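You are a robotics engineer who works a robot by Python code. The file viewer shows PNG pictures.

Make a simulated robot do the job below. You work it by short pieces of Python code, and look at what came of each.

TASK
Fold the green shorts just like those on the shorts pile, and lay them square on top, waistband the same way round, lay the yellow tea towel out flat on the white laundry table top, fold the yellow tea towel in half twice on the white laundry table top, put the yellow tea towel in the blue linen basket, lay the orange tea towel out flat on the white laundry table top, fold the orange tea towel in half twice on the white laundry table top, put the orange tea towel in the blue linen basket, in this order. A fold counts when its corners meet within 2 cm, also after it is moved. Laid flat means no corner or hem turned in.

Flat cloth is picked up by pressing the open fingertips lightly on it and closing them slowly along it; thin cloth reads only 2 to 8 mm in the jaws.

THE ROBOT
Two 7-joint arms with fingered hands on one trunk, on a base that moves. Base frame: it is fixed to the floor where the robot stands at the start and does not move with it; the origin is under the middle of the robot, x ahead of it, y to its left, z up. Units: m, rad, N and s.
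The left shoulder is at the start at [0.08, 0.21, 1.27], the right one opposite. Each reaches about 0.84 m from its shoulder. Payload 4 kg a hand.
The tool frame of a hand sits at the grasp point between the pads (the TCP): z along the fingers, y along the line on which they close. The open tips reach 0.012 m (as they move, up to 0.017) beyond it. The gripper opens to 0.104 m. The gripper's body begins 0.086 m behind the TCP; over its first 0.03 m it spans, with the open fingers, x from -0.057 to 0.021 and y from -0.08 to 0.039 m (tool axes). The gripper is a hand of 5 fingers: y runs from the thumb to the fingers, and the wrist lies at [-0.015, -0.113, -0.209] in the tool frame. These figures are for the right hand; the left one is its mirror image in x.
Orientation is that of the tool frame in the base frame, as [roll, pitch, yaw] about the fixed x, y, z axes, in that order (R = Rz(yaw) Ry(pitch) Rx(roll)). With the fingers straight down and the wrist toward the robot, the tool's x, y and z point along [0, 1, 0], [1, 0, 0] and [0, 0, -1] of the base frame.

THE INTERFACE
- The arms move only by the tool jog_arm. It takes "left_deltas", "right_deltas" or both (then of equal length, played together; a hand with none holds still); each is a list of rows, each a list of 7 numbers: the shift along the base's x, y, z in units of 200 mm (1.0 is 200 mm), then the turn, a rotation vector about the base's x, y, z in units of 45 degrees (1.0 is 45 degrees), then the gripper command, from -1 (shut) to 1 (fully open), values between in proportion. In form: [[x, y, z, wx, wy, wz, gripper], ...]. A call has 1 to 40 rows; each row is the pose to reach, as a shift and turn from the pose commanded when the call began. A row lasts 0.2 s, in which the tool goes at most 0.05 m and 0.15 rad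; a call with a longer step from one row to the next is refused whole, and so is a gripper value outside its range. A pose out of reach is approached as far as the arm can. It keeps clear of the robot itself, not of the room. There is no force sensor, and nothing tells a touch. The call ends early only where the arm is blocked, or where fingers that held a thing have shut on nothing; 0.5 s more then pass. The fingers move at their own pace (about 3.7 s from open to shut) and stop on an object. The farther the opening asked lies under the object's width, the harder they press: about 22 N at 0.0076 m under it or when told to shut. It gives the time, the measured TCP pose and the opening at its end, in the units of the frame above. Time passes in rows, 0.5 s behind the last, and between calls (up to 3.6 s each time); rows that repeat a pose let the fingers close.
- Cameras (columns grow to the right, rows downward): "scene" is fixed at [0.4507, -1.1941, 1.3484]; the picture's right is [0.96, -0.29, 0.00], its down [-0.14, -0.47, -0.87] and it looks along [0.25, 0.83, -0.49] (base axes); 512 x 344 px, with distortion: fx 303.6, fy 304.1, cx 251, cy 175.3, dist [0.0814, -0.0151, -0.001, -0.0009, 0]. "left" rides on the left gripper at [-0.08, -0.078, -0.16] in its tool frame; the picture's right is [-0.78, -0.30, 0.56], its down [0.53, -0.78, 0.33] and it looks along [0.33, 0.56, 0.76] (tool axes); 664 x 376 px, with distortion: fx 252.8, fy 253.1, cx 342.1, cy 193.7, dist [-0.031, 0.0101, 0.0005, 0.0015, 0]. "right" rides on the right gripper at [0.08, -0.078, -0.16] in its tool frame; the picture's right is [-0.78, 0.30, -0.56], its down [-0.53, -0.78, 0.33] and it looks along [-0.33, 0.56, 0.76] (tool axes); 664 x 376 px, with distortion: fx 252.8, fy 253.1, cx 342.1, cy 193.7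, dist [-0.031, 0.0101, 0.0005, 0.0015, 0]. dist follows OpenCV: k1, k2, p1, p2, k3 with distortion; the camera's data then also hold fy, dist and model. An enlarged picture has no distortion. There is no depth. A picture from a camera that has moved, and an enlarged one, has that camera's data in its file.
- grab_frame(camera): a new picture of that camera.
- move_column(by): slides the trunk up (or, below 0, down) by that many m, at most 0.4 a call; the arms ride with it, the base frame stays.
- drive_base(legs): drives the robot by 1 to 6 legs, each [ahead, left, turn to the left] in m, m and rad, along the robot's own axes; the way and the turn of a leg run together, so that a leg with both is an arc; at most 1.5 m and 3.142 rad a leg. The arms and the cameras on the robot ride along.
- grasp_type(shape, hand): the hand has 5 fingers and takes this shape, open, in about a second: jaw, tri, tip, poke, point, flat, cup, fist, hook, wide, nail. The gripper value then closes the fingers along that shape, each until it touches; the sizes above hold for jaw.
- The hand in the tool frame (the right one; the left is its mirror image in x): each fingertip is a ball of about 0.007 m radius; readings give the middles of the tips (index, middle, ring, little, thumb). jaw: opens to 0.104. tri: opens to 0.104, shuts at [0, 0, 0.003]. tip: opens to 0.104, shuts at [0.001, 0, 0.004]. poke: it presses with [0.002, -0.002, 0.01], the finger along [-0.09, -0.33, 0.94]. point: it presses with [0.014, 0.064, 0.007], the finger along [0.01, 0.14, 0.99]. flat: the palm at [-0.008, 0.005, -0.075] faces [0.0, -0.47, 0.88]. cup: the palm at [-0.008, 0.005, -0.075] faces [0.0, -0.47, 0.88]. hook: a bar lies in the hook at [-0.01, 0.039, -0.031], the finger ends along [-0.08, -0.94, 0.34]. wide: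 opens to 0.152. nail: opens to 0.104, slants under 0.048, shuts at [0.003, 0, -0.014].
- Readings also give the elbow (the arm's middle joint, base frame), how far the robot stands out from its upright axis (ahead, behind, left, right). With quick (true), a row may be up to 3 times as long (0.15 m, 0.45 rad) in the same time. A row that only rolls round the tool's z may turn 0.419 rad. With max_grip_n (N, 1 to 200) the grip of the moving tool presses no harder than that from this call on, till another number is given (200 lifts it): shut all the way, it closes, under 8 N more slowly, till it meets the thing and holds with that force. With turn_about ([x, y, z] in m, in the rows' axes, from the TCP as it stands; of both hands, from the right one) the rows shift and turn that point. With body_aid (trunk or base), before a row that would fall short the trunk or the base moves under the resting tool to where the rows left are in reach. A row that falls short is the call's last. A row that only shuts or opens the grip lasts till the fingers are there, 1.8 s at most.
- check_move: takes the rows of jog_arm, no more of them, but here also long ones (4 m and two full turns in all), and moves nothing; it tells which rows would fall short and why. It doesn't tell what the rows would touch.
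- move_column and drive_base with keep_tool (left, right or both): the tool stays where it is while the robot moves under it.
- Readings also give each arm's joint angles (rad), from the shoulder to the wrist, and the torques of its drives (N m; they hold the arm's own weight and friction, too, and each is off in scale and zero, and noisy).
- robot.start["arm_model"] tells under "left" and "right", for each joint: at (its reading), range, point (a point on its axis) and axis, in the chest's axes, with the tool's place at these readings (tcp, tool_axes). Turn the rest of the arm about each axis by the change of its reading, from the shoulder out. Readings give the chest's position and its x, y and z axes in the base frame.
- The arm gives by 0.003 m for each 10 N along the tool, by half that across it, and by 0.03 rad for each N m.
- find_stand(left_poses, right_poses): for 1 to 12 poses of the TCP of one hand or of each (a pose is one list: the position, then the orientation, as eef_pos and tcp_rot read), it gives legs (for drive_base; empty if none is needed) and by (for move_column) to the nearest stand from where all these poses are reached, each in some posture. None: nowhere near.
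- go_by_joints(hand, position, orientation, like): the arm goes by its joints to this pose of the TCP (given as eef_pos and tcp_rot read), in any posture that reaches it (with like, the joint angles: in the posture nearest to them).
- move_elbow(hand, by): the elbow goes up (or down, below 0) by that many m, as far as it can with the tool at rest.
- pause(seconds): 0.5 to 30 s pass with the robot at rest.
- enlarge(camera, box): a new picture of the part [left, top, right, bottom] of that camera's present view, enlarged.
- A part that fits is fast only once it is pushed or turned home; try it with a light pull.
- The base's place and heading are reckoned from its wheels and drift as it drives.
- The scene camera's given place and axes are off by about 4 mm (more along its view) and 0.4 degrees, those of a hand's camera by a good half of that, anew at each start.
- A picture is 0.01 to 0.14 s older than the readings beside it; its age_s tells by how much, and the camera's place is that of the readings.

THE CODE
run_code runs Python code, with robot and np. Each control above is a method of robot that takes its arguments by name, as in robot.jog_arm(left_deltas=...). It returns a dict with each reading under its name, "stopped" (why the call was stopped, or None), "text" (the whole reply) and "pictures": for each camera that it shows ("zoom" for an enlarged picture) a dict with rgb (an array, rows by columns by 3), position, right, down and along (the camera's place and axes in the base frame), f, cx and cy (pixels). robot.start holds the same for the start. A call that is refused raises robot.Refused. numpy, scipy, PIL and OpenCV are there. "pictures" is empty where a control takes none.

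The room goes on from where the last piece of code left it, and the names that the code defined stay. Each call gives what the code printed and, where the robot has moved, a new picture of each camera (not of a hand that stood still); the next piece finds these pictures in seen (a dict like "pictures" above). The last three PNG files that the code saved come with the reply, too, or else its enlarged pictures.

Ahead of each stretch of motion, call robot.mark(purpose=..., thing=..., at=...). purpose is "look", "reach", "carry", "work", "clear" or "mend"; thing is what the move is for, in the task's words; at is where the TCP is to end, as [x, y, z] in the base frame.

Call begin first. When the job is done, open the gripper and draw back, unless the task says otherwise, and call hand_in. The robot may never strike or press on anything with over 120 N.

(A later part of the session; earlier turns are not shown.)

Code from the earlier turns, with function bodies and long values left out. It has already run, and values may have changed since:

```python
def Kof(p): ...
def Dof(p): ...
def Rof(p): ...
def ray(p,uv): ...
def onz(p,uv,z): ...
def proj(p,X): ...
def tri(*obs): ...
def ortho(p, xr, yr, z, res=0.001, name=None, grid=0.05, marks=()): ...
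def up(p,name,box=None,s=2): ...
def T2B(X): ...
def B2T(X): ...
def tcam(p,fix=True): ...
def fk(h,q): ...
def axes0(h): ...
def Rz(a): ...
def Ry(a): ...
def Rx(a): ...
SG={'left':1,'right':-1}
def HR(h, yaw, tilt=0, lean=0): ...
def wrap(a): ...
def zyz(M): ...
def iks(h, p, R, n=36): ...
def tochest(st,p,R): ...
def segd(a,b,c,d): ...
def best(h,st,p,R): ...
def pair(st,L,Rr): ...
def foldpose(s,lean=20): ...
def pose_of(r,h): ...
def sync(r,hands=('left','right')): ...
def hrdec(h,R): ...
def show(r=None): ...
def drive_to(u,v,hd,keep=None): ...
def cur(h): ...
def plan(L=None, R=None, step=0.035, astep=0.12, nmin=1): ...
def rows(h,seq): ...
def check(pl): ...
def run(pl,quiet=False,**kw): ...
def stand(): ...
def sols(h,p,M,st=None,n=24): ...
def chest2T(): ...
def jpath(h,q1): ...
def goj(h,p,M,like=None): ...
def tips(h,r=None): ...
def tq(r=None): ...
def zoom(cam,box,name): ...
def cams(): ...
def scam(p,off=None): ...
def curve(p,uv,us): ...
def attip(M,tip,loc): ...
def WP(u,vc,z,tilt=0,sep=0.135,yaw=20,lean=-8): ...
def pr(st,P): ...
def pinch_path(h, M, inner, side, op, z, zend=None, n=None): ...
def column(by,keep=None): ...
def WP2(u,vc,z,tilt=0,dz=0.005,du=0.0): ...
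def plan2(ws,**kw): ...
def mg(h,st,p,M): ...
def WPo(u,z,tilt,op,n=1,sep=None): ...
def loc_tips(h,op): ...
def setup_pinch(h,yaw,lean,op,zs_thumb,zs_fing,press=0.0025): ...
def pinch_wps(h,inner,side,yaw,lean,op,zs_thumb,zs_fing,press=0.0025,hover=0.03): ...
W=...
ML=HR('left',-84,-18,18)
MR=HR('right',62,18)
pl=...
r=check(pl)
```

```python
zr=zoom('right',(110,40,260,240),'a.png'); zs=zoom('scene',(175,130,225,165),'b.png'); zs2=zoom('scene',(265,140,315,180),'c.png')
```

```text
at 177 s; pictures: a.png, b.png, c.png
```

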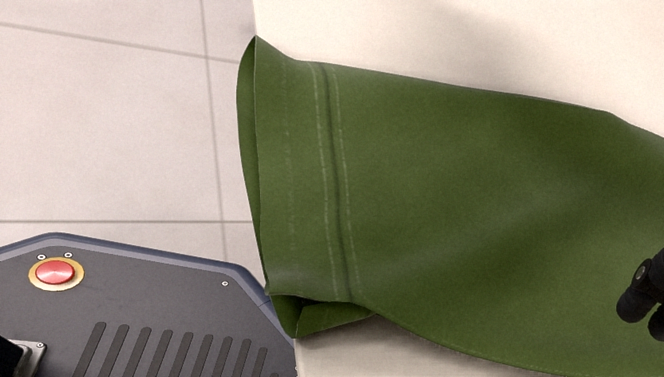

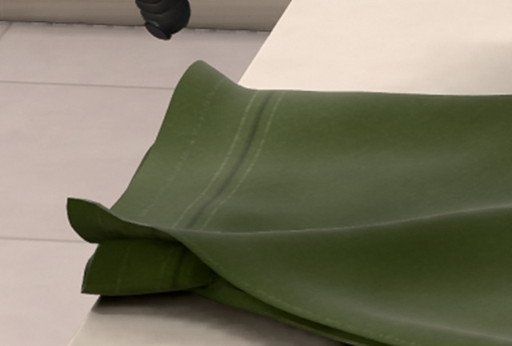

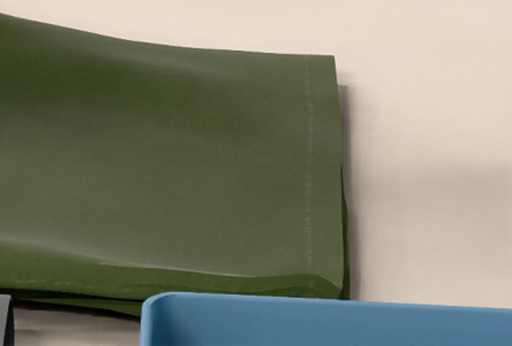

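```python
robot.mark(purpose='reach',thing='green shorts',at=T2B([0.52,0.16,0.82]).tolist())
r=drive_to(0.15,0.225,0)
def HW(h,tilt,yaw=21,lean=-8): return Ry(-np.radians(tilt))@HR(h,-SG[h]*yaw,0,lean)
def at_f(h,M,F,op): return np.array(F)-M@loc_tips(h,op)[1]
FLt=[0.535,0.293,0.817]; FRt=[0.535,0.157,0.817]
pl=plan(L=[(at_f('left',HW('left',22),np.add(FLt,[0,0,0.055]),0.058),HW('left',22),0.058)],R=[(at_f('right',HW('right',22),np.add(FRt,[0,0,0.055]),0.058),HW('right',22),0.058)],step=0.035)
r=check(pl)
if 'every row' in r['text']:
    run(pl); C=cams()
    ortho(C['right'],(0.42,0.7),(0.05,0.4),0.803,res=0.0005,name='a.png',grid=0.02);ortho(C['left'],(0.42,0.7),(0.05,0.4),0.803,res=0.0005,name='b.png',grid=0.02)
```

```text
t 178.8 stopped None base [0.142  0.2296] -0.25 chest z 1.2603
left T [0.6576 0.4665 0.9805] err mm [0. 0. 0.] rot err 0.0 open 0.0488 q [0.703, 0.529, -0.644, 1.827, 0.4, -1.581, -0.012] elbow [0.322  0.5317 0.993 ]
right T [0.477  0.1713 0.9702] err mm [0. 0. 0.] rot err 0.0 open 0.0497 q [0.288, 0.159, -0.531, 2.182, 0.606, -1.826, -0.621] elbow [ 0.2476 -0.0046  0.961 ]
8 rows: every row is in reach
left fingertips at the last pose, as now bent (base frame): [[0.592, 0.058, 0.871], [0.604, 0.07, 0.871], [0.615, 0.082, 0.875], [0.623, 0.094, 0.887], [0.552, 0.105, 0.849]]
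right fingertips at the last pose, as now bent (base frame): [[0.549, -0.044, 0.87], [0.55, -0.061, 0.871], [0.549, -0.078, 0.875], [0.546, -0.093, 0.887], [0.489, -0.05, 0.849]]
t 181.8 stopped None base [0.1422 0.2296] -0.25 chest z 1.2606
left T [0.4975 0.2974 0.8634] err mm [-0.4  0.5  0.1] rot err 0.3 open 0.0568 q [0.333, -0.648, -0.391, 2.073, 0.358, -0.579, -0.721] elbow [0.0368 0.3789 1.033 ]
right T [0.4975 0.1523 0.8632] err mm [-0.5 -0.8 -0.1] rot err 0.2 open 0.0564 q [0.387, -0.653, -0.421, 2.066, 0.394, -0.6, -0.794] elbow [0.0376 0.0816 1.034 ]
at 182 s; pictures: scene, right, left, a.png, b.png
```

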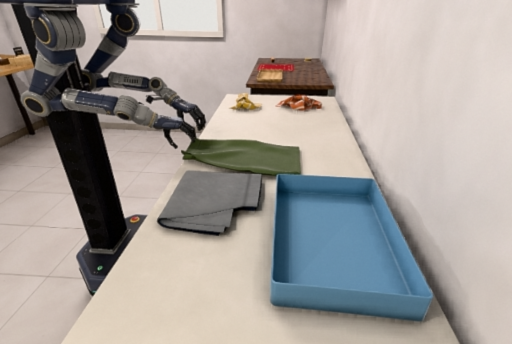

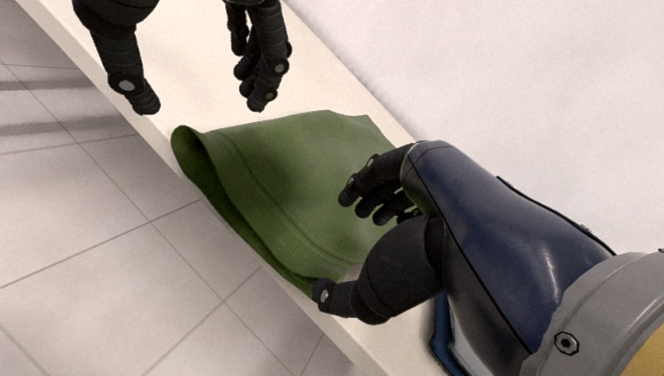

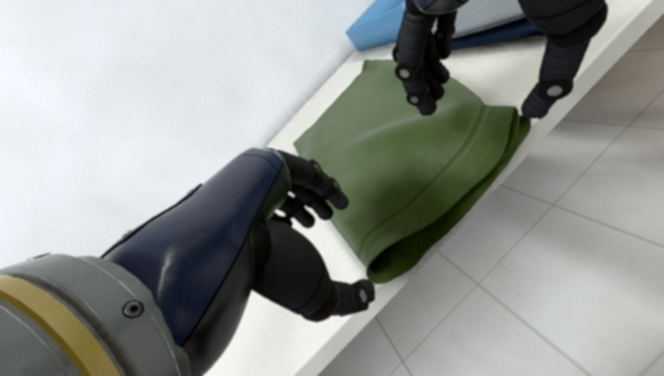

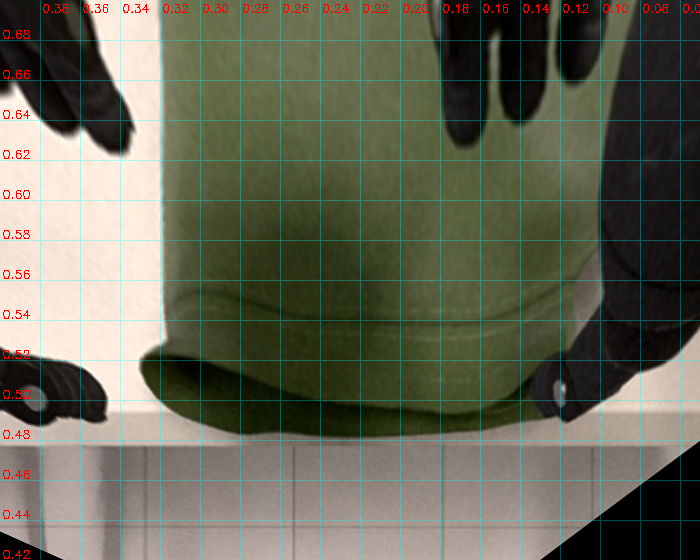

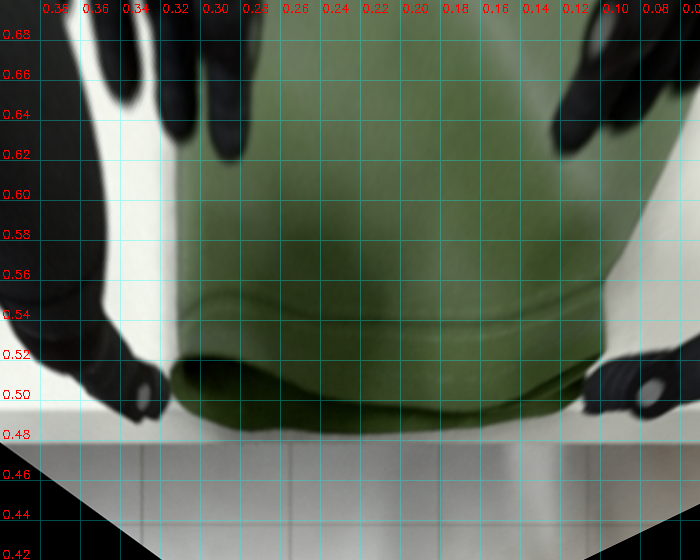

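```python
FLt=np.array([0.530,0.287,0.817]); FRt=np.array([0.530,0.150,0.817])
def SC(tilt,op,n,dz=0,g=None):
    return tuple((at_f(h,HW(h,tilt),F+[0,0,dz],op),HW(h,tilt),op if g is None else g,n) for h,F in(('left',FLt),('right',FRt)))
pl=plan2([SC(23,0.06,2,0.02),SC(23,0.06,3),SC(24,0.036,6),SC(13,0.025,3),SC(12,0.016,2),SC(12,0.006,1,0.001,0),SC(12,0.006,3,0.002,0)])
r=check(pl)
if 'every row' in r['text']:
    run(pl); tq()
    pL,ML,_=cur('left'); pR,MR,_=cur('right'); print(pL,pR)
    robot.mark(purpose='work',thing='green shorts',at=T2B([1.0,0.16,0.835]).tolist())
    run(plan(L=[(pL+[0.02,0,0.085],ML,0)],R=[(pR+[0.02,-0.002,0.085],MR,0)],step=0.02)); tq()
    zoom('left',(250,60,600,330),'a.png');zoom('right',(130,60,460,330),'b.png');zs=zoom('scene',(160,105,280,185),'c.png')
```

```text
20 rows: every row is in reach
left fingertips at the last pose, as now bent (base frame): [[0.606, 0.033, 0.825], [0.618, 0.046, 0.824], [0.629, 0.058, 0.827], [0.64, 0.07, 0.838], [0.558, 0.088, 0.812]]
right fingertips at the last pose, as now bent (base frame): [[0.572, -0.048, 0.825], [0.572, -0.066, 0.824], [0.571, -0.083, 0.827], [0.571, -0.099, 0.838], [0.501, -0.054, 0.812]]
t 186.2 stopped None base [0.1422 0.2296] -0.25 chest z 1.2606
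left T [0.5156 0.2818 0.8217] err mm [-0.2  0.1 -0.2] rot err 0.2 open 0.011 q [0.52, -0.487, -0.583, 1.923, 0.187, -0.764, -0.534] elbow [0.0839 0.3671 1.003 ]
right T [0.5154 0.1547 0.8215] err mm [-0.3 -0.7 -0.4] rot err 0.2 open 0.011 q [0.518, -0.48, -0.55, 1.927, 0.237, -0.784, -0.59] elbow [0.0839 0.0824 1.002 ]
   left tq [0.5, -0.49, -1.56, 6.05, 0.36, 0.76, 0.01] tips z [0.8129 0.8135 0.815  0.8253 0.8153] local [ 0.0129  0.0048  0.0137  0.0032 -0.0011 -0.0007]
   right tq [-0.04, -1.34, -0.96, 6.46, 0.39, 0.81, -0.03] tips z [0.8133 0.8138 0.814  0.8251 0.8151] local [ 0.0142  0.0044  0.0131  0.0026 -0.0017 -0.0008]
[0.5158 0.2816 0.8219] [0.5158 0.1554 0.8219]
t 188.3 stopped None base [0.1422 0.2296] -0.25 chest z 1.2608
left T [0.536  0.2811 0.907 ] err mm [ 0.2 -0.5  0.1] rot err 0.3 open 0.0078 q [0.609, -0.333, -0.794, 2.121, 0.054, -1.084, -0.302] elbow [0.125 0.383 0.982]
right T [0.5361 0.1529 0.9065] err mm [ 0.3 -0.5 -0.4] rot err 0.2 open 0.0106 q [0.571, -0.318, -0.719, 2.126, 0.106, -1.094, -0.339] elbow [0.1237 0.062  0.981 ]
   left tq [0.42, 1.14, -1.22, 5.94, 0.19, 0.88, 0.01] tips z [0.8982 0.8985 0.9003 0.9104 0.8994] local [0.0129 0.0048 0.0137 0.0034 0.0004 0.0008]
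   right tq [-0.11, -0.29, -0.84, 6.53, 0.41, 1.03, -0.03] tips z [0.8982 0.8978 0.8989 0.9108 0.9001] local [ 0.0142  0.0044  0.0116  0.0033 -0.0017 -0.0008]
at 188 s; pictures: scene, right, left, a.png, b.png, c.png
```

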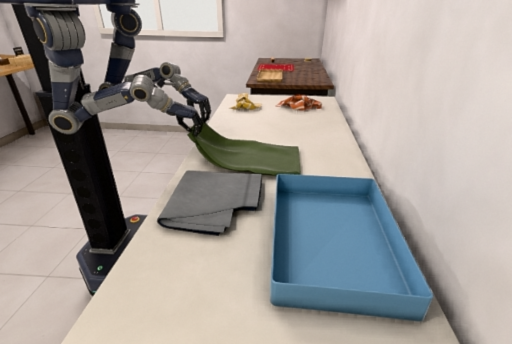

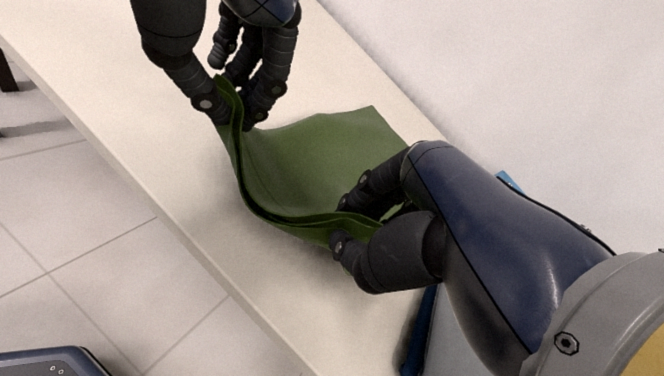

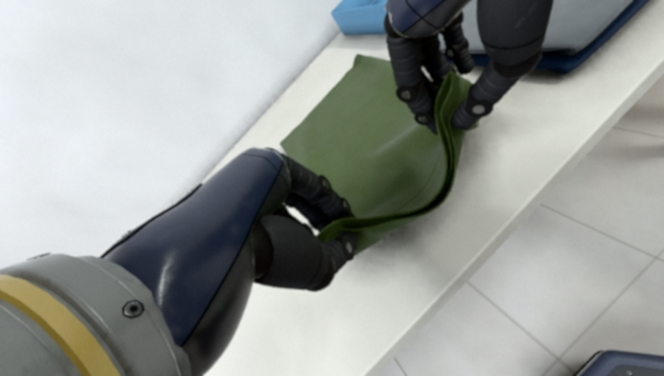

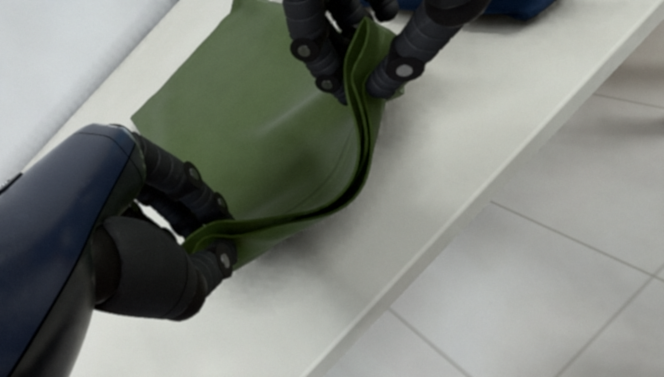

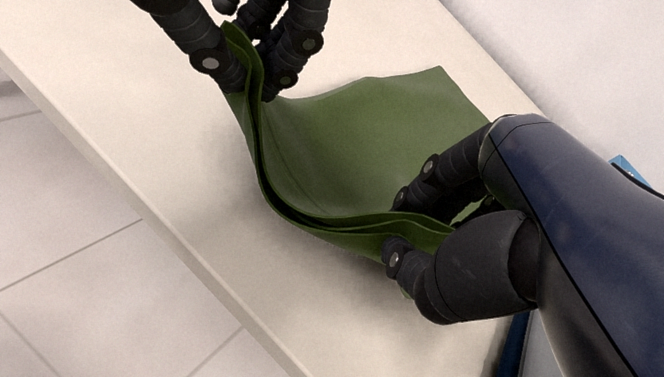

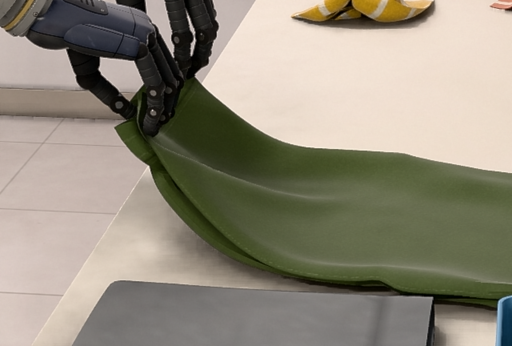

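```python
def W3(u,z,tilt,vl=0.285,vr=0.149,yaw=15,op=0,n=1,du=0):
    return (([u+du/2,vl,z],HW('left',tilt,yaw),op,n),([u-du/2,vr,z],HW('right',tilt,yaw),op,n))
pl=plan2([W3(0.58,0.957,8),W3(0.64,0.998,2)],step=0.022)
r=check(pl)
if 'every row' in r['text']:
    run(pl)
    r=drive_to(0.385,0.2296,0)
    pl=plan2([W3(0.94,0.945,-10),W3(0.975,0.885,-18)],step=0.022)
    r=check(pl)
    if 'every row' in r['text']:
        run(pl); C=cams()
        ortho(C['right'],(0.65,1.1),(-0.05,0.4),0.81,res=0.0006,name='a.png',grid=0.05);ortho(C['left'],(0.65,1.1),(-0.05,0.4),0.81,res=0.0006,name='b.png',grid=0.05);zs=zoom('scene',(235,110,335,185),'c.png')
```

```text
8 rows: every row is in reach
left fingertips at the last pose, as now bent (base frame): [[0.706, 0.005, 0.995], [0.717, 0.019, 0.994], [0.723, 0.036, 0.995], [0.734, 0.048, 1.005], [0.699, 0.017, 0.998]]
right fingertips at the last pose, as now bent (base frame): [[0.663, -0.103, 0.995], [0.659, -0.12, 0.994], [0.653, -0.137, 0.995], [0.652, -0.153, 1.005], [0.647, -0.106, 0.999]]
t 190.5 stopped None base [0.1422 0.2296] -0.25 chest z 1.2606
left T [0.6392 0.2844 0.9985] err mm [-0.8 -0.6  0.5] rot err 0.3 open 0.0078 q [0.431, 0.613, -0.867, 1.876, 0.394, -1.548, 0.436] elbow [0.3657 0.5152 1.008 ]
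right T [0.6398 0.1483 0.9981] err mm [-0.2 -0.7  0.1] rot err 0.2 open 0.0103 q [0.426, 0.576, -0.799, 1.88, 0.394, -1.552, 0.358] elbow [ 0.3538 -0.0624  1.001 ]
t 193.1 stopped None base [0.3879 0.2296] 0.1 chest z 1.2606
left T [0.8836 0.2883 0.997 ] err mm [0. 0. 0.] rot err 0.0 open 0.0076 q [0.433, 0.613, -0.867, 1.873, 0.394, -1.545, 0.435] elbow [0.6065 0.5164 1.008 ]
right T [0.885  0.1524 0.9971] err mm [0. 0. 0.] rot err 0.0 open 0.0103 q [0.422, 0.579, -0.798, 1.876, 0.398, -1.552, 0.36] elbow [ 0.5987 -0.0605  1.002 ]
8 rows: every row is in reach
left fingertips at the last pose, as now bent (base frame): [[1.013, -0.123, 0.88], [1.024, -0.108, 0.877], [1.03, -0.091, 0.878], [1.044, -0.08, 0.885], [1.008, -0.111, 0.886]]
right fingertips at the last pose, as now bent (base frame): [[0.97, -0.23, 0.879], [0.965, -0.246, 0.877], [0.959, -0.263, 0.877], [0.962, -0.281, 0.885], [0.956, -0.233, 0.888]]
t 195.5 stopped None base [0.388  0.2296] 0.1 chest z 1.2606
left T [0.9737 0.2851 0.886 ] err mm [-1.3  0.1  1. ] rot err 0.3 open 0.0076 q [0.194, 0.855, -0.738, 1.031, 0.665, -1.332, 0.251] elbow [0.6759 0.49   1.053 ]
right T [0.9731 0.1491 0.8858] err mm [-1.9  0.1  0.8] rot err 0.2 open 0.0062 q [0.208, 0.833, -0.686, 1.047, 0.637, -1.358, 0.206] elbow [ 0.6705 -0.0405  1.047 ]
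at 196 s; pictures: scene, right, left, a.png, b.png, c.png
```

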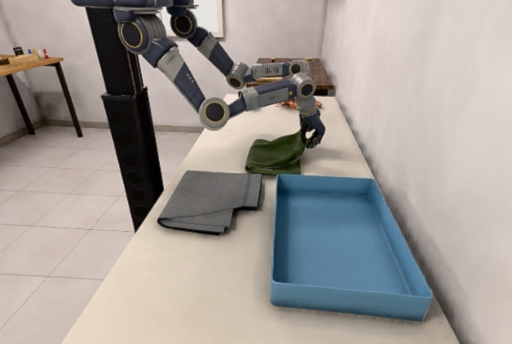

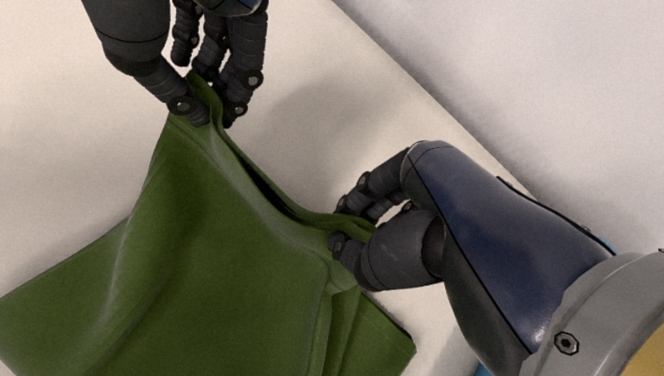

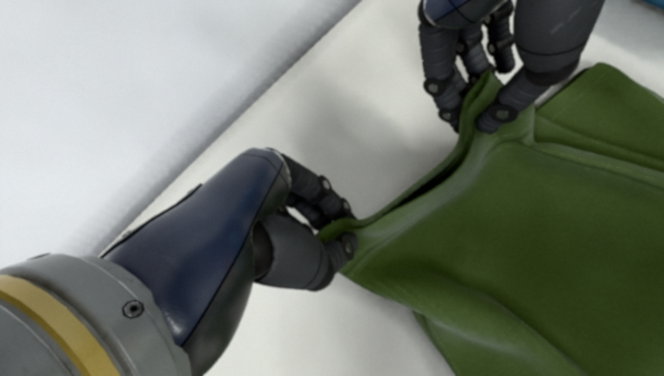

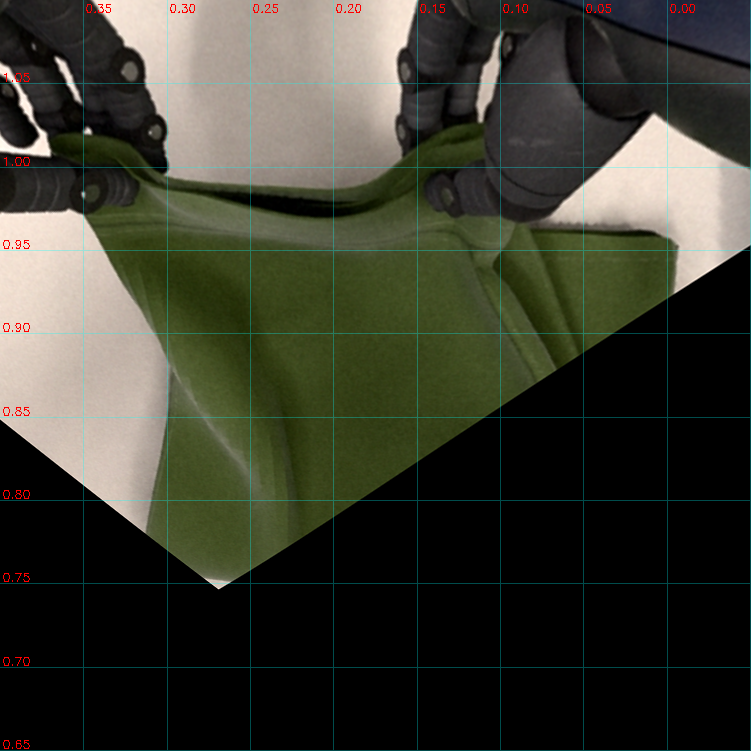

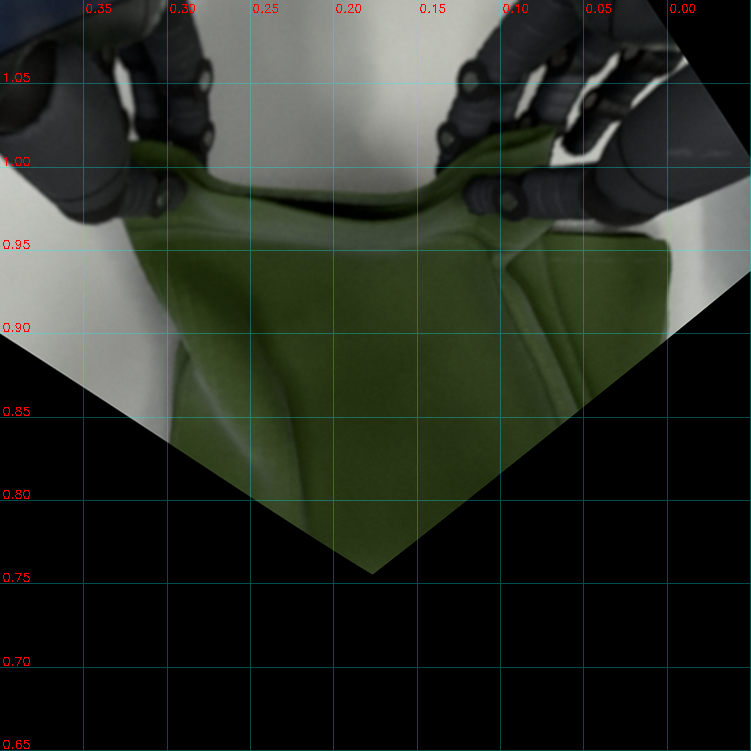

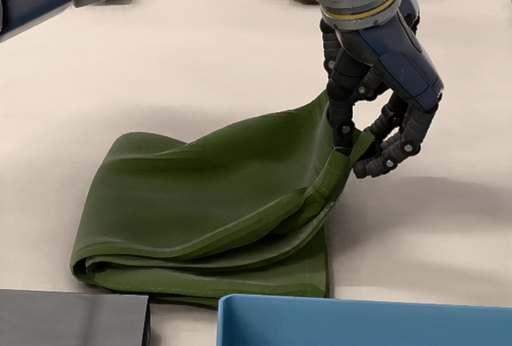

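```python
pl=plan2([W3(0.998,0.86,-22,vl=0.288,vr=0.151),W3(1.003,0.826,-26,vl=0.288,vr=0.151)],step=0.015)
r=check(pl)
if 'every row' in r['text']:
    run(pl); C=cams()
    ortho(C['right'],(0.65,1.1),(-0.05,0.4),0.812,res=0.0006,name='a.png',grid=0.05);ortho(C['left'],(0.65,1.1),(-0.05,0.4),0.812,res=0.0006,name='b.png',grid=0.05);zs=zoom('scene',(235,115,335,185),'c.png')
```

```text
6 rows: every row is in reach
left fingertips at the last pose, as now bent (base frame): [[1.039, -0.13, 0.819], [1.049, -0.115, 0.816], [1.055, -0.098, 0.817], [1.07, -0.088, 0.823], [1.035, -0.119, 0.827]]
right fingertips at the last pose, as now bent (base frame): [[0.995, -0.237, 0.819], [0.99, -0.255, 0.817], [0.983, -0.271, 0.818], [0.986, -0.288, 0.824], [0.982, -0.242, 0.828]]
t 197.7 stopped None base [0.388  0.2296] 0.1 chest z 1.2606
left T [1.0029 0.288  0.8258] err mm [-0.1  0.  -0.2] rot err 0.3 open 0.0076 q [0.003, 1.03, -0.658, 0.438, 0.798, -1.175, 0.04] elbow [0.7147 0.4487 1.092 ]
right T [1.0031 0.1512 0.8263] err mm [0.1 0.2 0.3] rot err 0.3 open 0.0062 q [0.019, 1.016, -0.614, 0.457, 0.756, -1.192, 0.024] elbow [ 0.7128 -0.0014  1.089 ]
at 198 s; pictures: scene, right, left, a.png, b.png, c.png
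```

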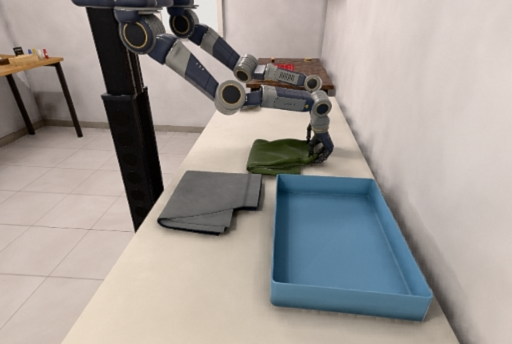

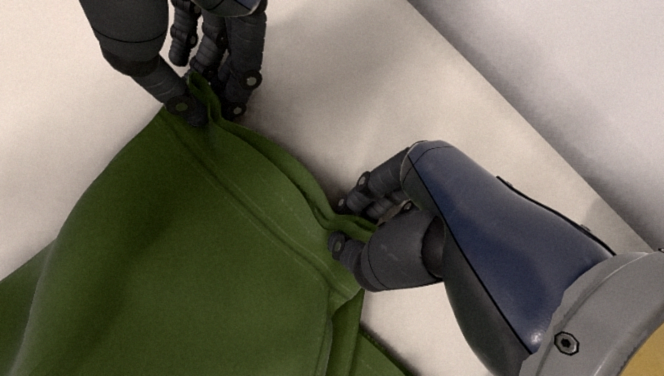

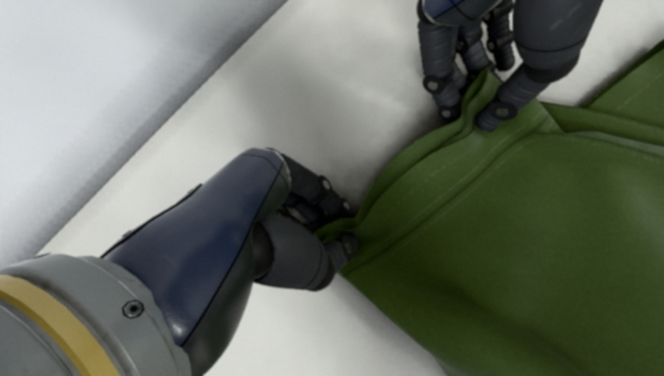

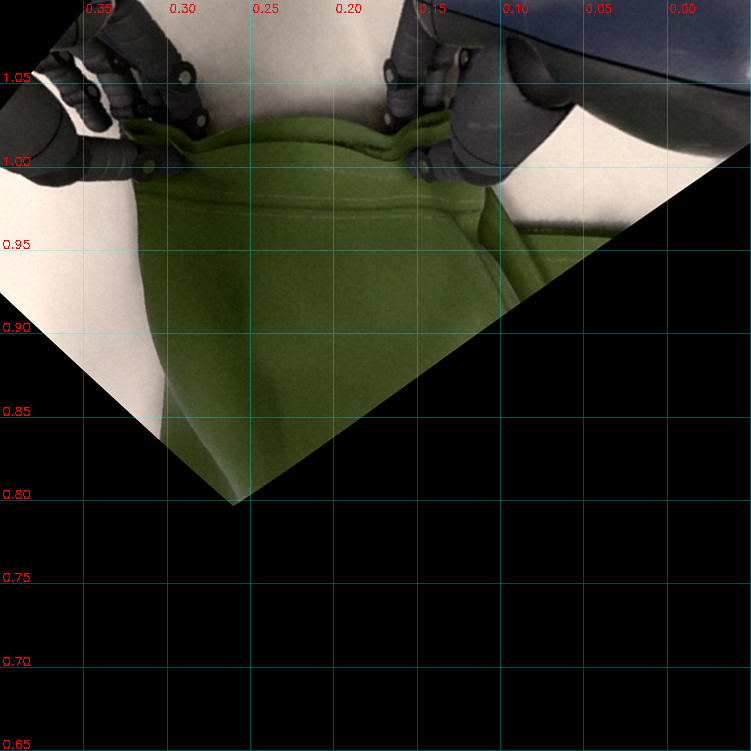

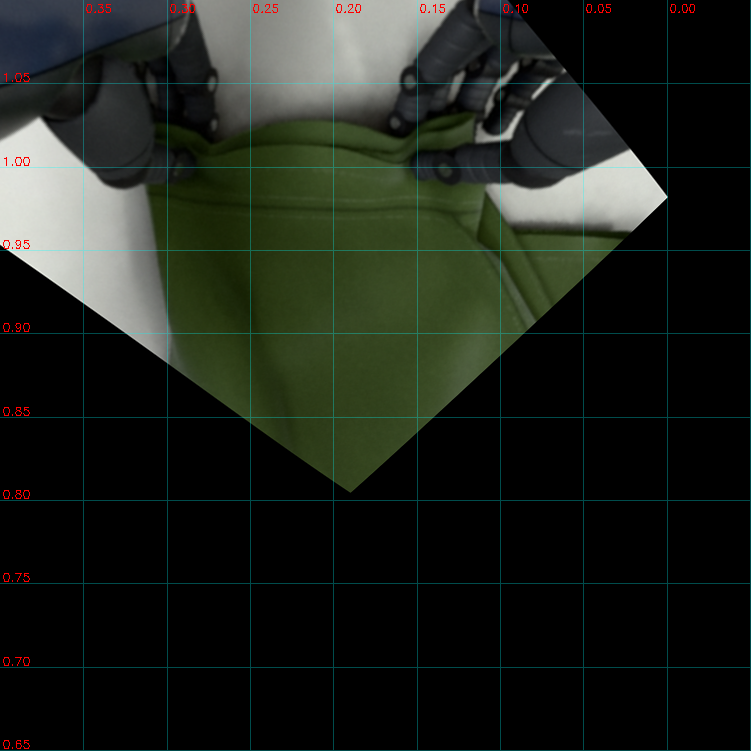

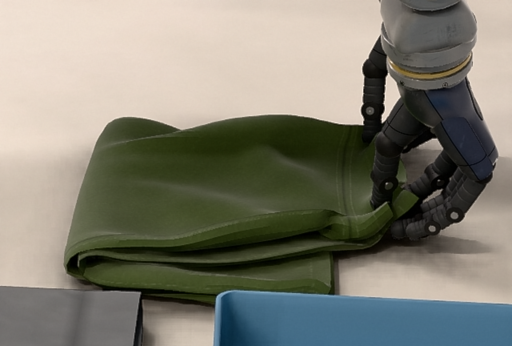

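```python
robot.mark(purpose='clear',thing='green shorts',at=T2B([0.84,0.03,0.95]).tolist())
k=dict(vl=0.288,vr=0.151)
pl=plan2([W3(1.009,0.826,-24,**k),W3(1.018,0.828,-12,op=0.026,n=5,**k),W3(1.038,0.836,-6,op=0.028,n=2,**k),W3(1.04,0.88,0,op=0.035,**k),
  (([0.86,0.31,0.96],HW('left',-5,10,-4),0.06),([0.86,0.03,0.96],HW('right',-5,10,-4),0.06))],step=0.03)
r=check(pl)
if 'every row' in r['text']:
    run(pl); C=cams()
    ortho(C['right'],(0.65,1.1),(-0.05,0.4),0.815,res=0.0006,name='a.png',grid=0.05);ortho(C['left'],(0.65,1.1),(-0.05,0.4),0.815,res=0.0006,name='b.png',grid=0.05);zs=zoom('scene',(235,120,325,185),'c.png')
```

```text
18 rows: every row is in reach
left fingertips at the last pose, as now bent (base frame): [[0.919, -0.055, 0.956], [0.928, -0.039, 0.956], [0.933, -0.022, 0.958], [0.944, -0.01, 0.968], [0.911, -0.044, 0.961]]
right fingertips at the last pose, as now bent (base frame): [[0.819, -0.297, 0.955], [0.813, -0.314, 0.956], [0.805, -0.33, 0.958], [0.804, -0.345, 0.968], [0.804, -0.299, 0.961]]
t 201.9 stopped None base [0.388  0.2296] 0.1 chest z 1.261
left T [0.859  0.31   0.9608] err mm [-1.   0.   0.8] rot err 0.2 open 0.0598 q [0.457, 0.525, -0.892, 1.878, 0.302, -1.628, 0.449] elbow [0.5841 0.5104 0.995 ]
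right T [0.8598 0.0298 0.9598] err mm [-0.2 -0.2 -0.2] rot err 0.2 open 0.0577 q [0.716, 0.442, -0.738, 1.904, 0.421, -1.641, 0.073] elbow [ 0.5442 -0.0701  0.984 ]
at 202 s; pictures: scene, right, left, a.png, b.png, c.png
```

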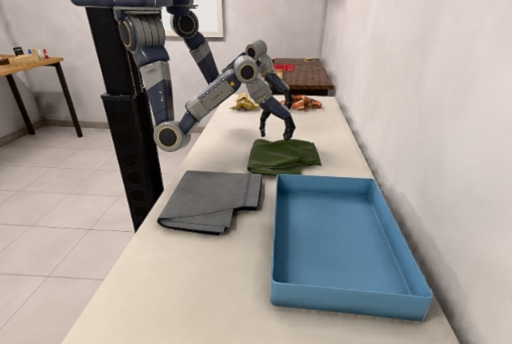

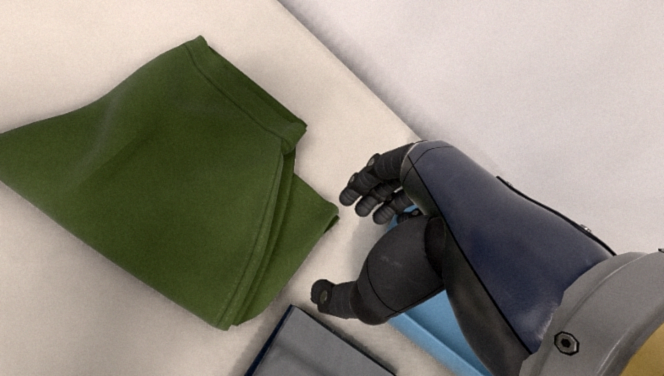

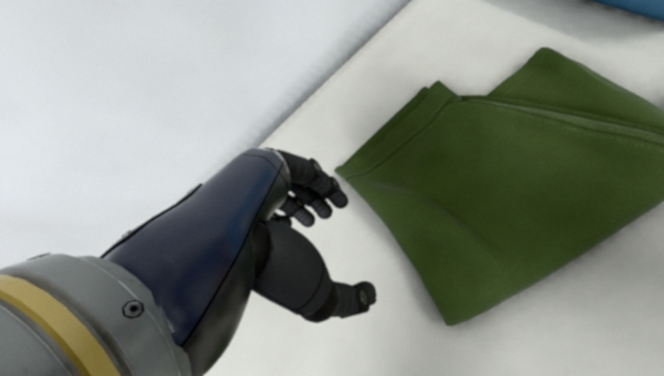

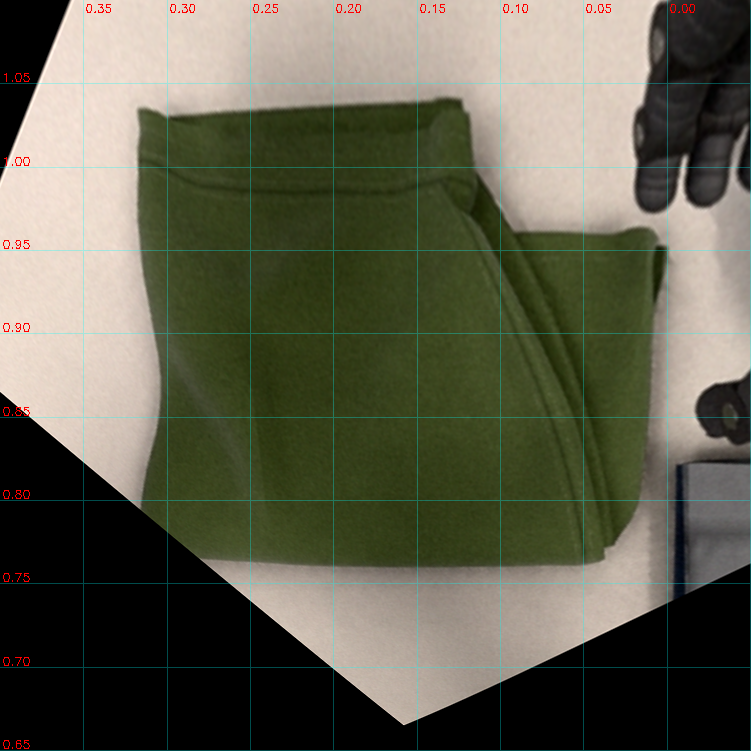

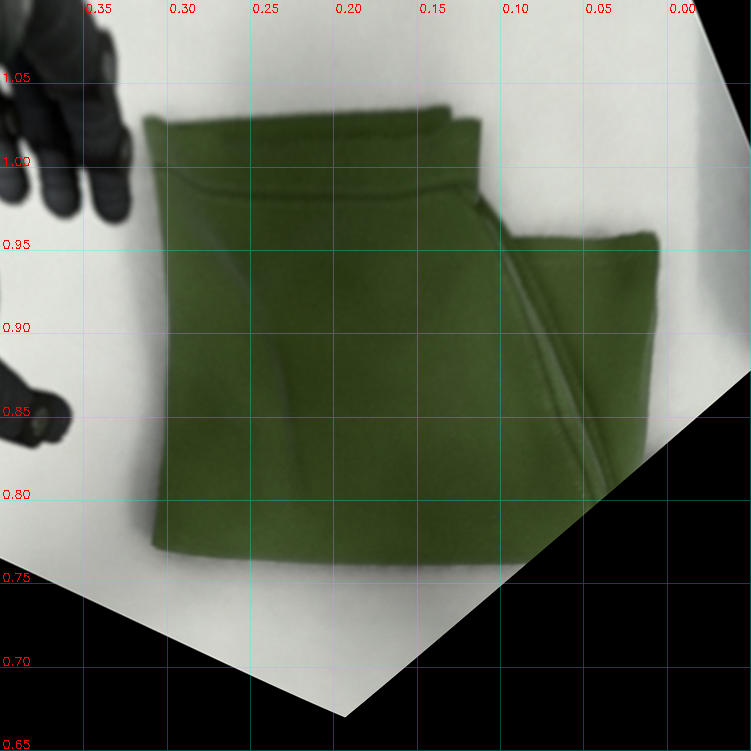

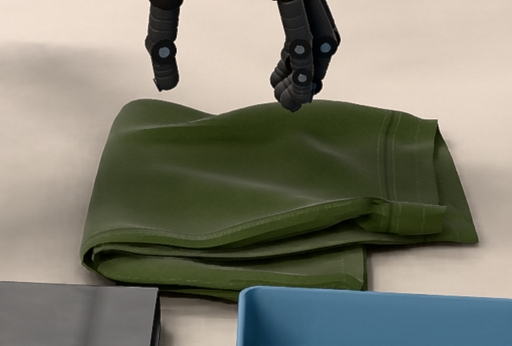

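```python
robot.mark(purpose='reach',thing='green shorts',at=T2B([0.80,0.07,0.82]).tolist())
wl=pinch_wps('left',(0.818,0.272),1,-6,-5,0.062,0.802,0.8155,press=0.002,hover=0.05)
wr=pinch_wps('right',(0.812,0.078),1,6,-5,0.062,0.802,0.8155,press=0.002,hover=0.05)
for w,h in((wl,'left'),(wr,'right')):
    M=w[0][1]; F=w[1][0]+M@loc_tips(h,0.062)[1]; print(F, w[1][0]+M@loc_tips(h,0.062)[3])
    # keep the thumb low while it runs in under the fold
    t0=setup_pinch(h,-6*SG[h],-5,0.062,0.802,0.8155)[2]
    M2=HR(h,-6*SG[h],t0+5,-5); M3=HR(h,-6*SG[h],t0+2,-5)
    w[3:]=[(F-M2@loc_tips(h,0.036)[1],M2,0.036,6),(F+[0,0,0.002]-M3@loc_tips(h,0.022)[1],M3,0.022,3),(F+[0,0,0.004]-M3@loc_tips(h,0.012)[1],M3,0,2),(None,None,0,3)]
pl=plan(L=wl,R=wr)
r=check(pl)
if 'every row' in r['text']:
    run(pl); tq()
    pL,ML,_=cur('left'); pR,MR,_=cur('right'); print(pL,pR)
    robot.mark(purpose='carry',thing='green shorts',at=T2B([0.596,-0.24,0.86]).tolist())
    run(plan(L=[(pL+[0.02,0.002,0.09],ML,0)],R=[(pR+[0.02,-0.002,0.09],MR,0)],step=0.02)); tq()
    zoom('left',(250,30,640,330),'a.png');zoom('right',(60,30,460,330),'b.png');zs=zoom('scene',(235,105,335,185),'c.png')
```

```text
[0.8193 0.282  0.8206] [0.7428 0.2796 0.8069]
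[0.8133 0.068  0.8206] [0.7368 0.0704 0.8069]
22 rows: every row is in reach
left fingertips at the last pose, as now bent (base frame): [[0.876, -0.078, 0.833], [0.884, -0.063, 0.831], [0.892, -0.047, 0.834], [0.899, -0.033, 0.845], [0.815, -0.037, 0.815]]
right fingertips at the last pose, as now bent (base frame): [[0.803, -0.239, 0.833], [0.798, -0.255, 0.831], [0.793, -0.271, 0.834], [0.788, -0.287, 0.845], [0.732, -0.224, 0.815]]
t 208.1 stopped None base [0.388  0.2297] 0.1 chest z 1.2605
left T [0.8024 0.2736 0.8272] err mm [-1.6  0.1  0.7] rot err 0.3 open 0.0138 q [0.546, -0.387, -0.794, 1.826, -0.305, -0.651, 0.147] elbow [0.3504 0.3822 0.988 ]
right T [0.7967 0.0761 0.8272] err mm [-1.2 -0.4  0.7] rot err 0.1 open 0.0117 q [0.494, -0.407, -0.368, 1.915, 0.272, -0.709, -0.436] elbow [0.3428 0.0738 0.993 ]
   left tq [1.48, 0.88, -1.65, 5.75, -0.27, 1.04, 0.04] tips z [0.8201 0.8204 0.8208 0.8312 0.8193] local [ 0.0148  0.0042  0.0162  0.003  -0.0039  0.0002]
   right tq [-0.02, 0.5, -0.49, 6.65, 0.32, 1.0, -0.03] tips z [0.8203 0.8188 0.8204 0.8313 0.8197] local [ 0.0162  0.0044  0.0138  0.004  -0.0041 -0.0003]
[0.804  0.2735 0.8265] [0.798  0.0765 0.8265]
t 209.7 stopped None base [0.388  0.2297] 0.1 chest z 1.2605
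left T [0.8225 0.2756 0.9166] err mm [-1.4  0.2  0.1] rot err 0.2 open 0.0108 q [0.593, -0.169, -0.998, 2.025, -0.291, -1.042, 0.272] elbow [0.4061 0.415  0.967 ]
right T [0.8167 0.0744 0.9173] err mm [-1.3 -0.1  0.8] rot err 0.1 open 0.011 q [0.517, -0.244, -0.48, 2.126, 0.134, -1.042, -0.201] elbow [0.3834 0.0517 0.974 ]
   left tq [0.38, 2.46, -0.9, 5.71, -0.46, 1.01, 0.03] tips z [0.9101 0.908  0.9094 0.921  0.9095] local [ 0.0154  0.004   0.0145  0.0044 -0.0038 -0.0006]
   right tq [-0.07, 1.44, -0.2, 6.52, 0.27, 1.28, -0.08] tips z [0.9104 0.9087 0.909  0.9201 0.9098] local [ 0.0162  0.0044  0.0124  0.0039 -0.0041 -0.0003]
at 210 s; pictures: scene, right, left, a.png, b.png, c.png
```

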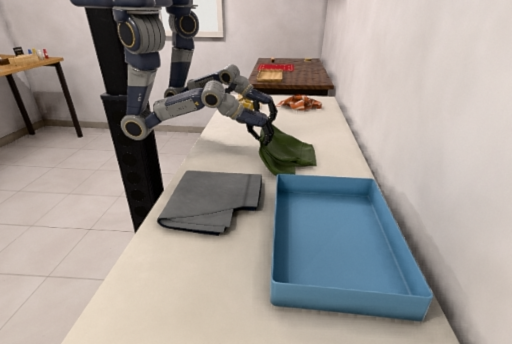

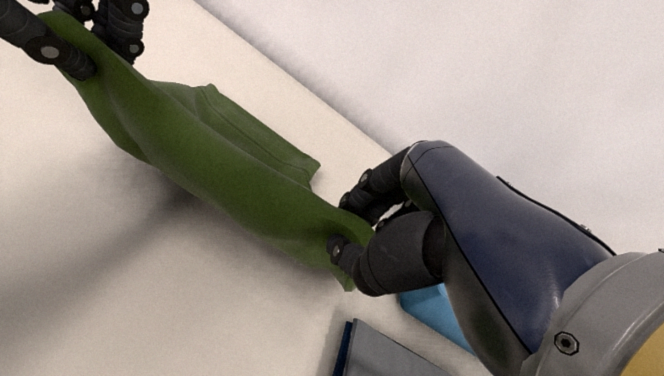

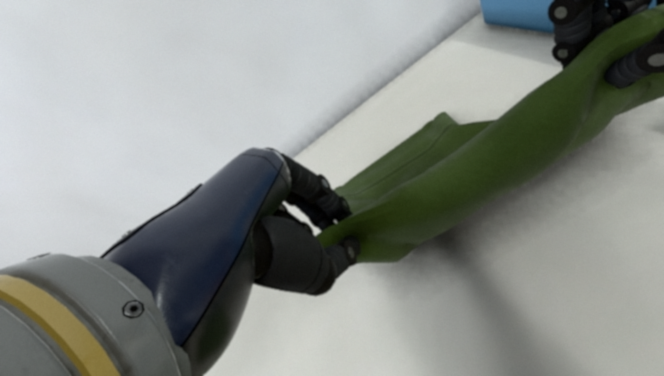

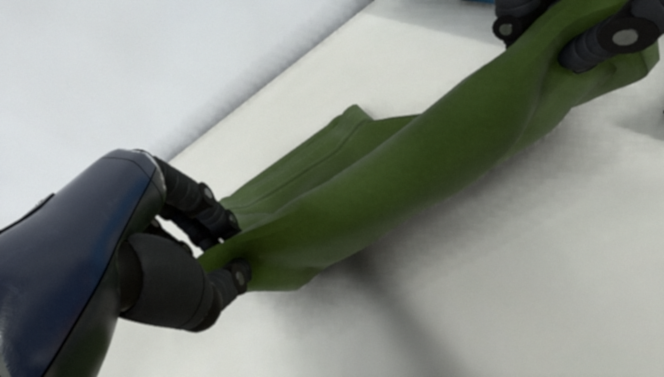

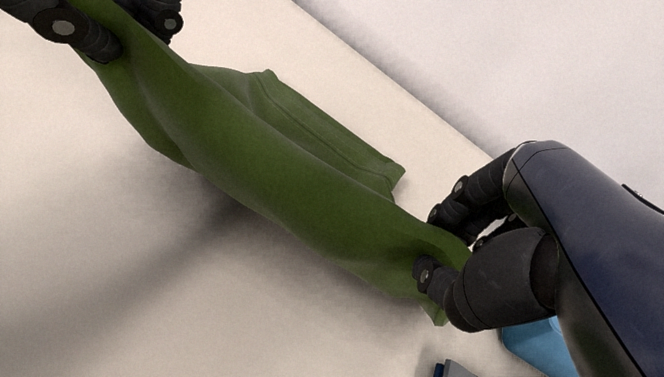

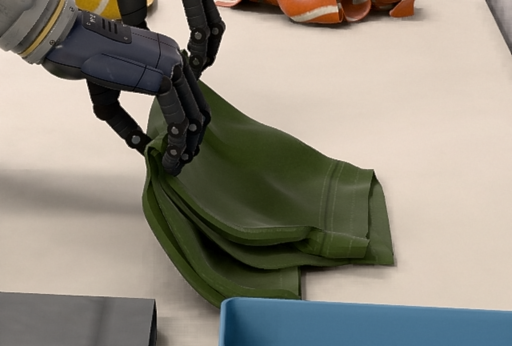

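```python
def W4(u,vc,z,tilt,op=0,n=1,sep=0.204,du=0.005):
    return (([u+du/2,vc+sep/2,z],HW('left',tilt,6,-5),op,n),([u-du/2,vc-sep/2,z],HW('right',tilt,6,-5),op,n))
pl=plan2([W4(0.87,0.175,0.99,10),W4(0.93,0.175,1.08,8)],step=0.02)
r=check(pl)
if 'every row' in r['text']:
    run(pl); column(0.06)
    r=drive_to(0.225,-0.125,0)
    C=cams()
    ortho(C['right'],(0.48,0.95),(-0.42,0.08),0.83,res=0.0006,name='a.png',grid=0.05);ortho(C['left'],(0.48,0.95),(-0.42,0.08),0.83,res=0.0006,name='b.png',grid=0.05);zs=zoom('scene',(150,30,350,240),'c.png')
```

```text
11 rows: every row is in reach
left fingertips at the last pose, as now bent (base frame): [[0.977, -0.114, 1.079], [0.985, -0.098, 1.078], [0.988, -0.08, 1.079], [0.996, -0.067, 1.091], [0.962, -0.101, 1.08]]
right fingertips at the last pose, as now bent (base frame): [[0.901, -0.286, 1.079], [0.894, -0.301, 1.078], [0.886, -0.317, 1.079], [0.88, -0.331, 1.091], [0.881, -0.283, 1.08]]
t 212.6 stopped None base [0.388  0.2297] 0.1 chest z 1.2605
left T [0.9315 0.2765 1.0801] err mm [-1.  -0.5  0.1] rot err 0.1 open 0.0103 q [0.246, 0.885, -0.782, 1.789, 0.316, -1.665, 0.637] elbow [0.6791 0.5032 1.06  ]
right T [0.9265 0.073  1.081 ] err mm [-1.  0.  1.] rot err 0.3 open 0.0108 q [0.353, 0.724, -0.492, 1.888, 0.337, -1.702, 0.271] elbow [ 0.6366 -0.0578  1.024 ]
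t 214.0 stopped None base [0.388  0.2296] 0.1 chest z 1.3202
left T [0.9325 0.277  1.1397] err mm [0. 0. 0.] rot err 0.0 open 0.0103 q [0.248, 0.887, -0.784, 1.787, 0.316, -1.663, 0.637] elbow [0.6787 0.5041 1.12  ]
right T [0.9269 0.0732 1.1398] err mm [0. 0. 0.] rot err 0.0 open 0.0108 q [0.361, 0.724, -0.503, 1.888, 0.34, -1.696, 0.276] elbow [ 0.636  -0.0591  1.084 ]
t 216.8 stopped None base [ 0.2138 -0.1279] 0.04 chest z 1.3202
left T [ 0.7643 -0.0779  1.1392] err mm [0. 0. 0.] rot err 0.0 open 0.0103 q [0.248, 0.887, -0.782, 1.785, 0.318, -1.663, 0.637] elbow [0.5104 0.1475 1.12  ]
right T [ 0.7584 -0.2815  1.1399] err mm [0. 0. 0.] rot err 0.0 open 0.0108 q [0.36, 0.726, -0.503, 1.887, 0.34, -1.696, 0.276] elbow [ 0.4667 -0.4161  1.084 ]
at 218 s; pictures: scene, right, left, a.png, b.png, c.png
```

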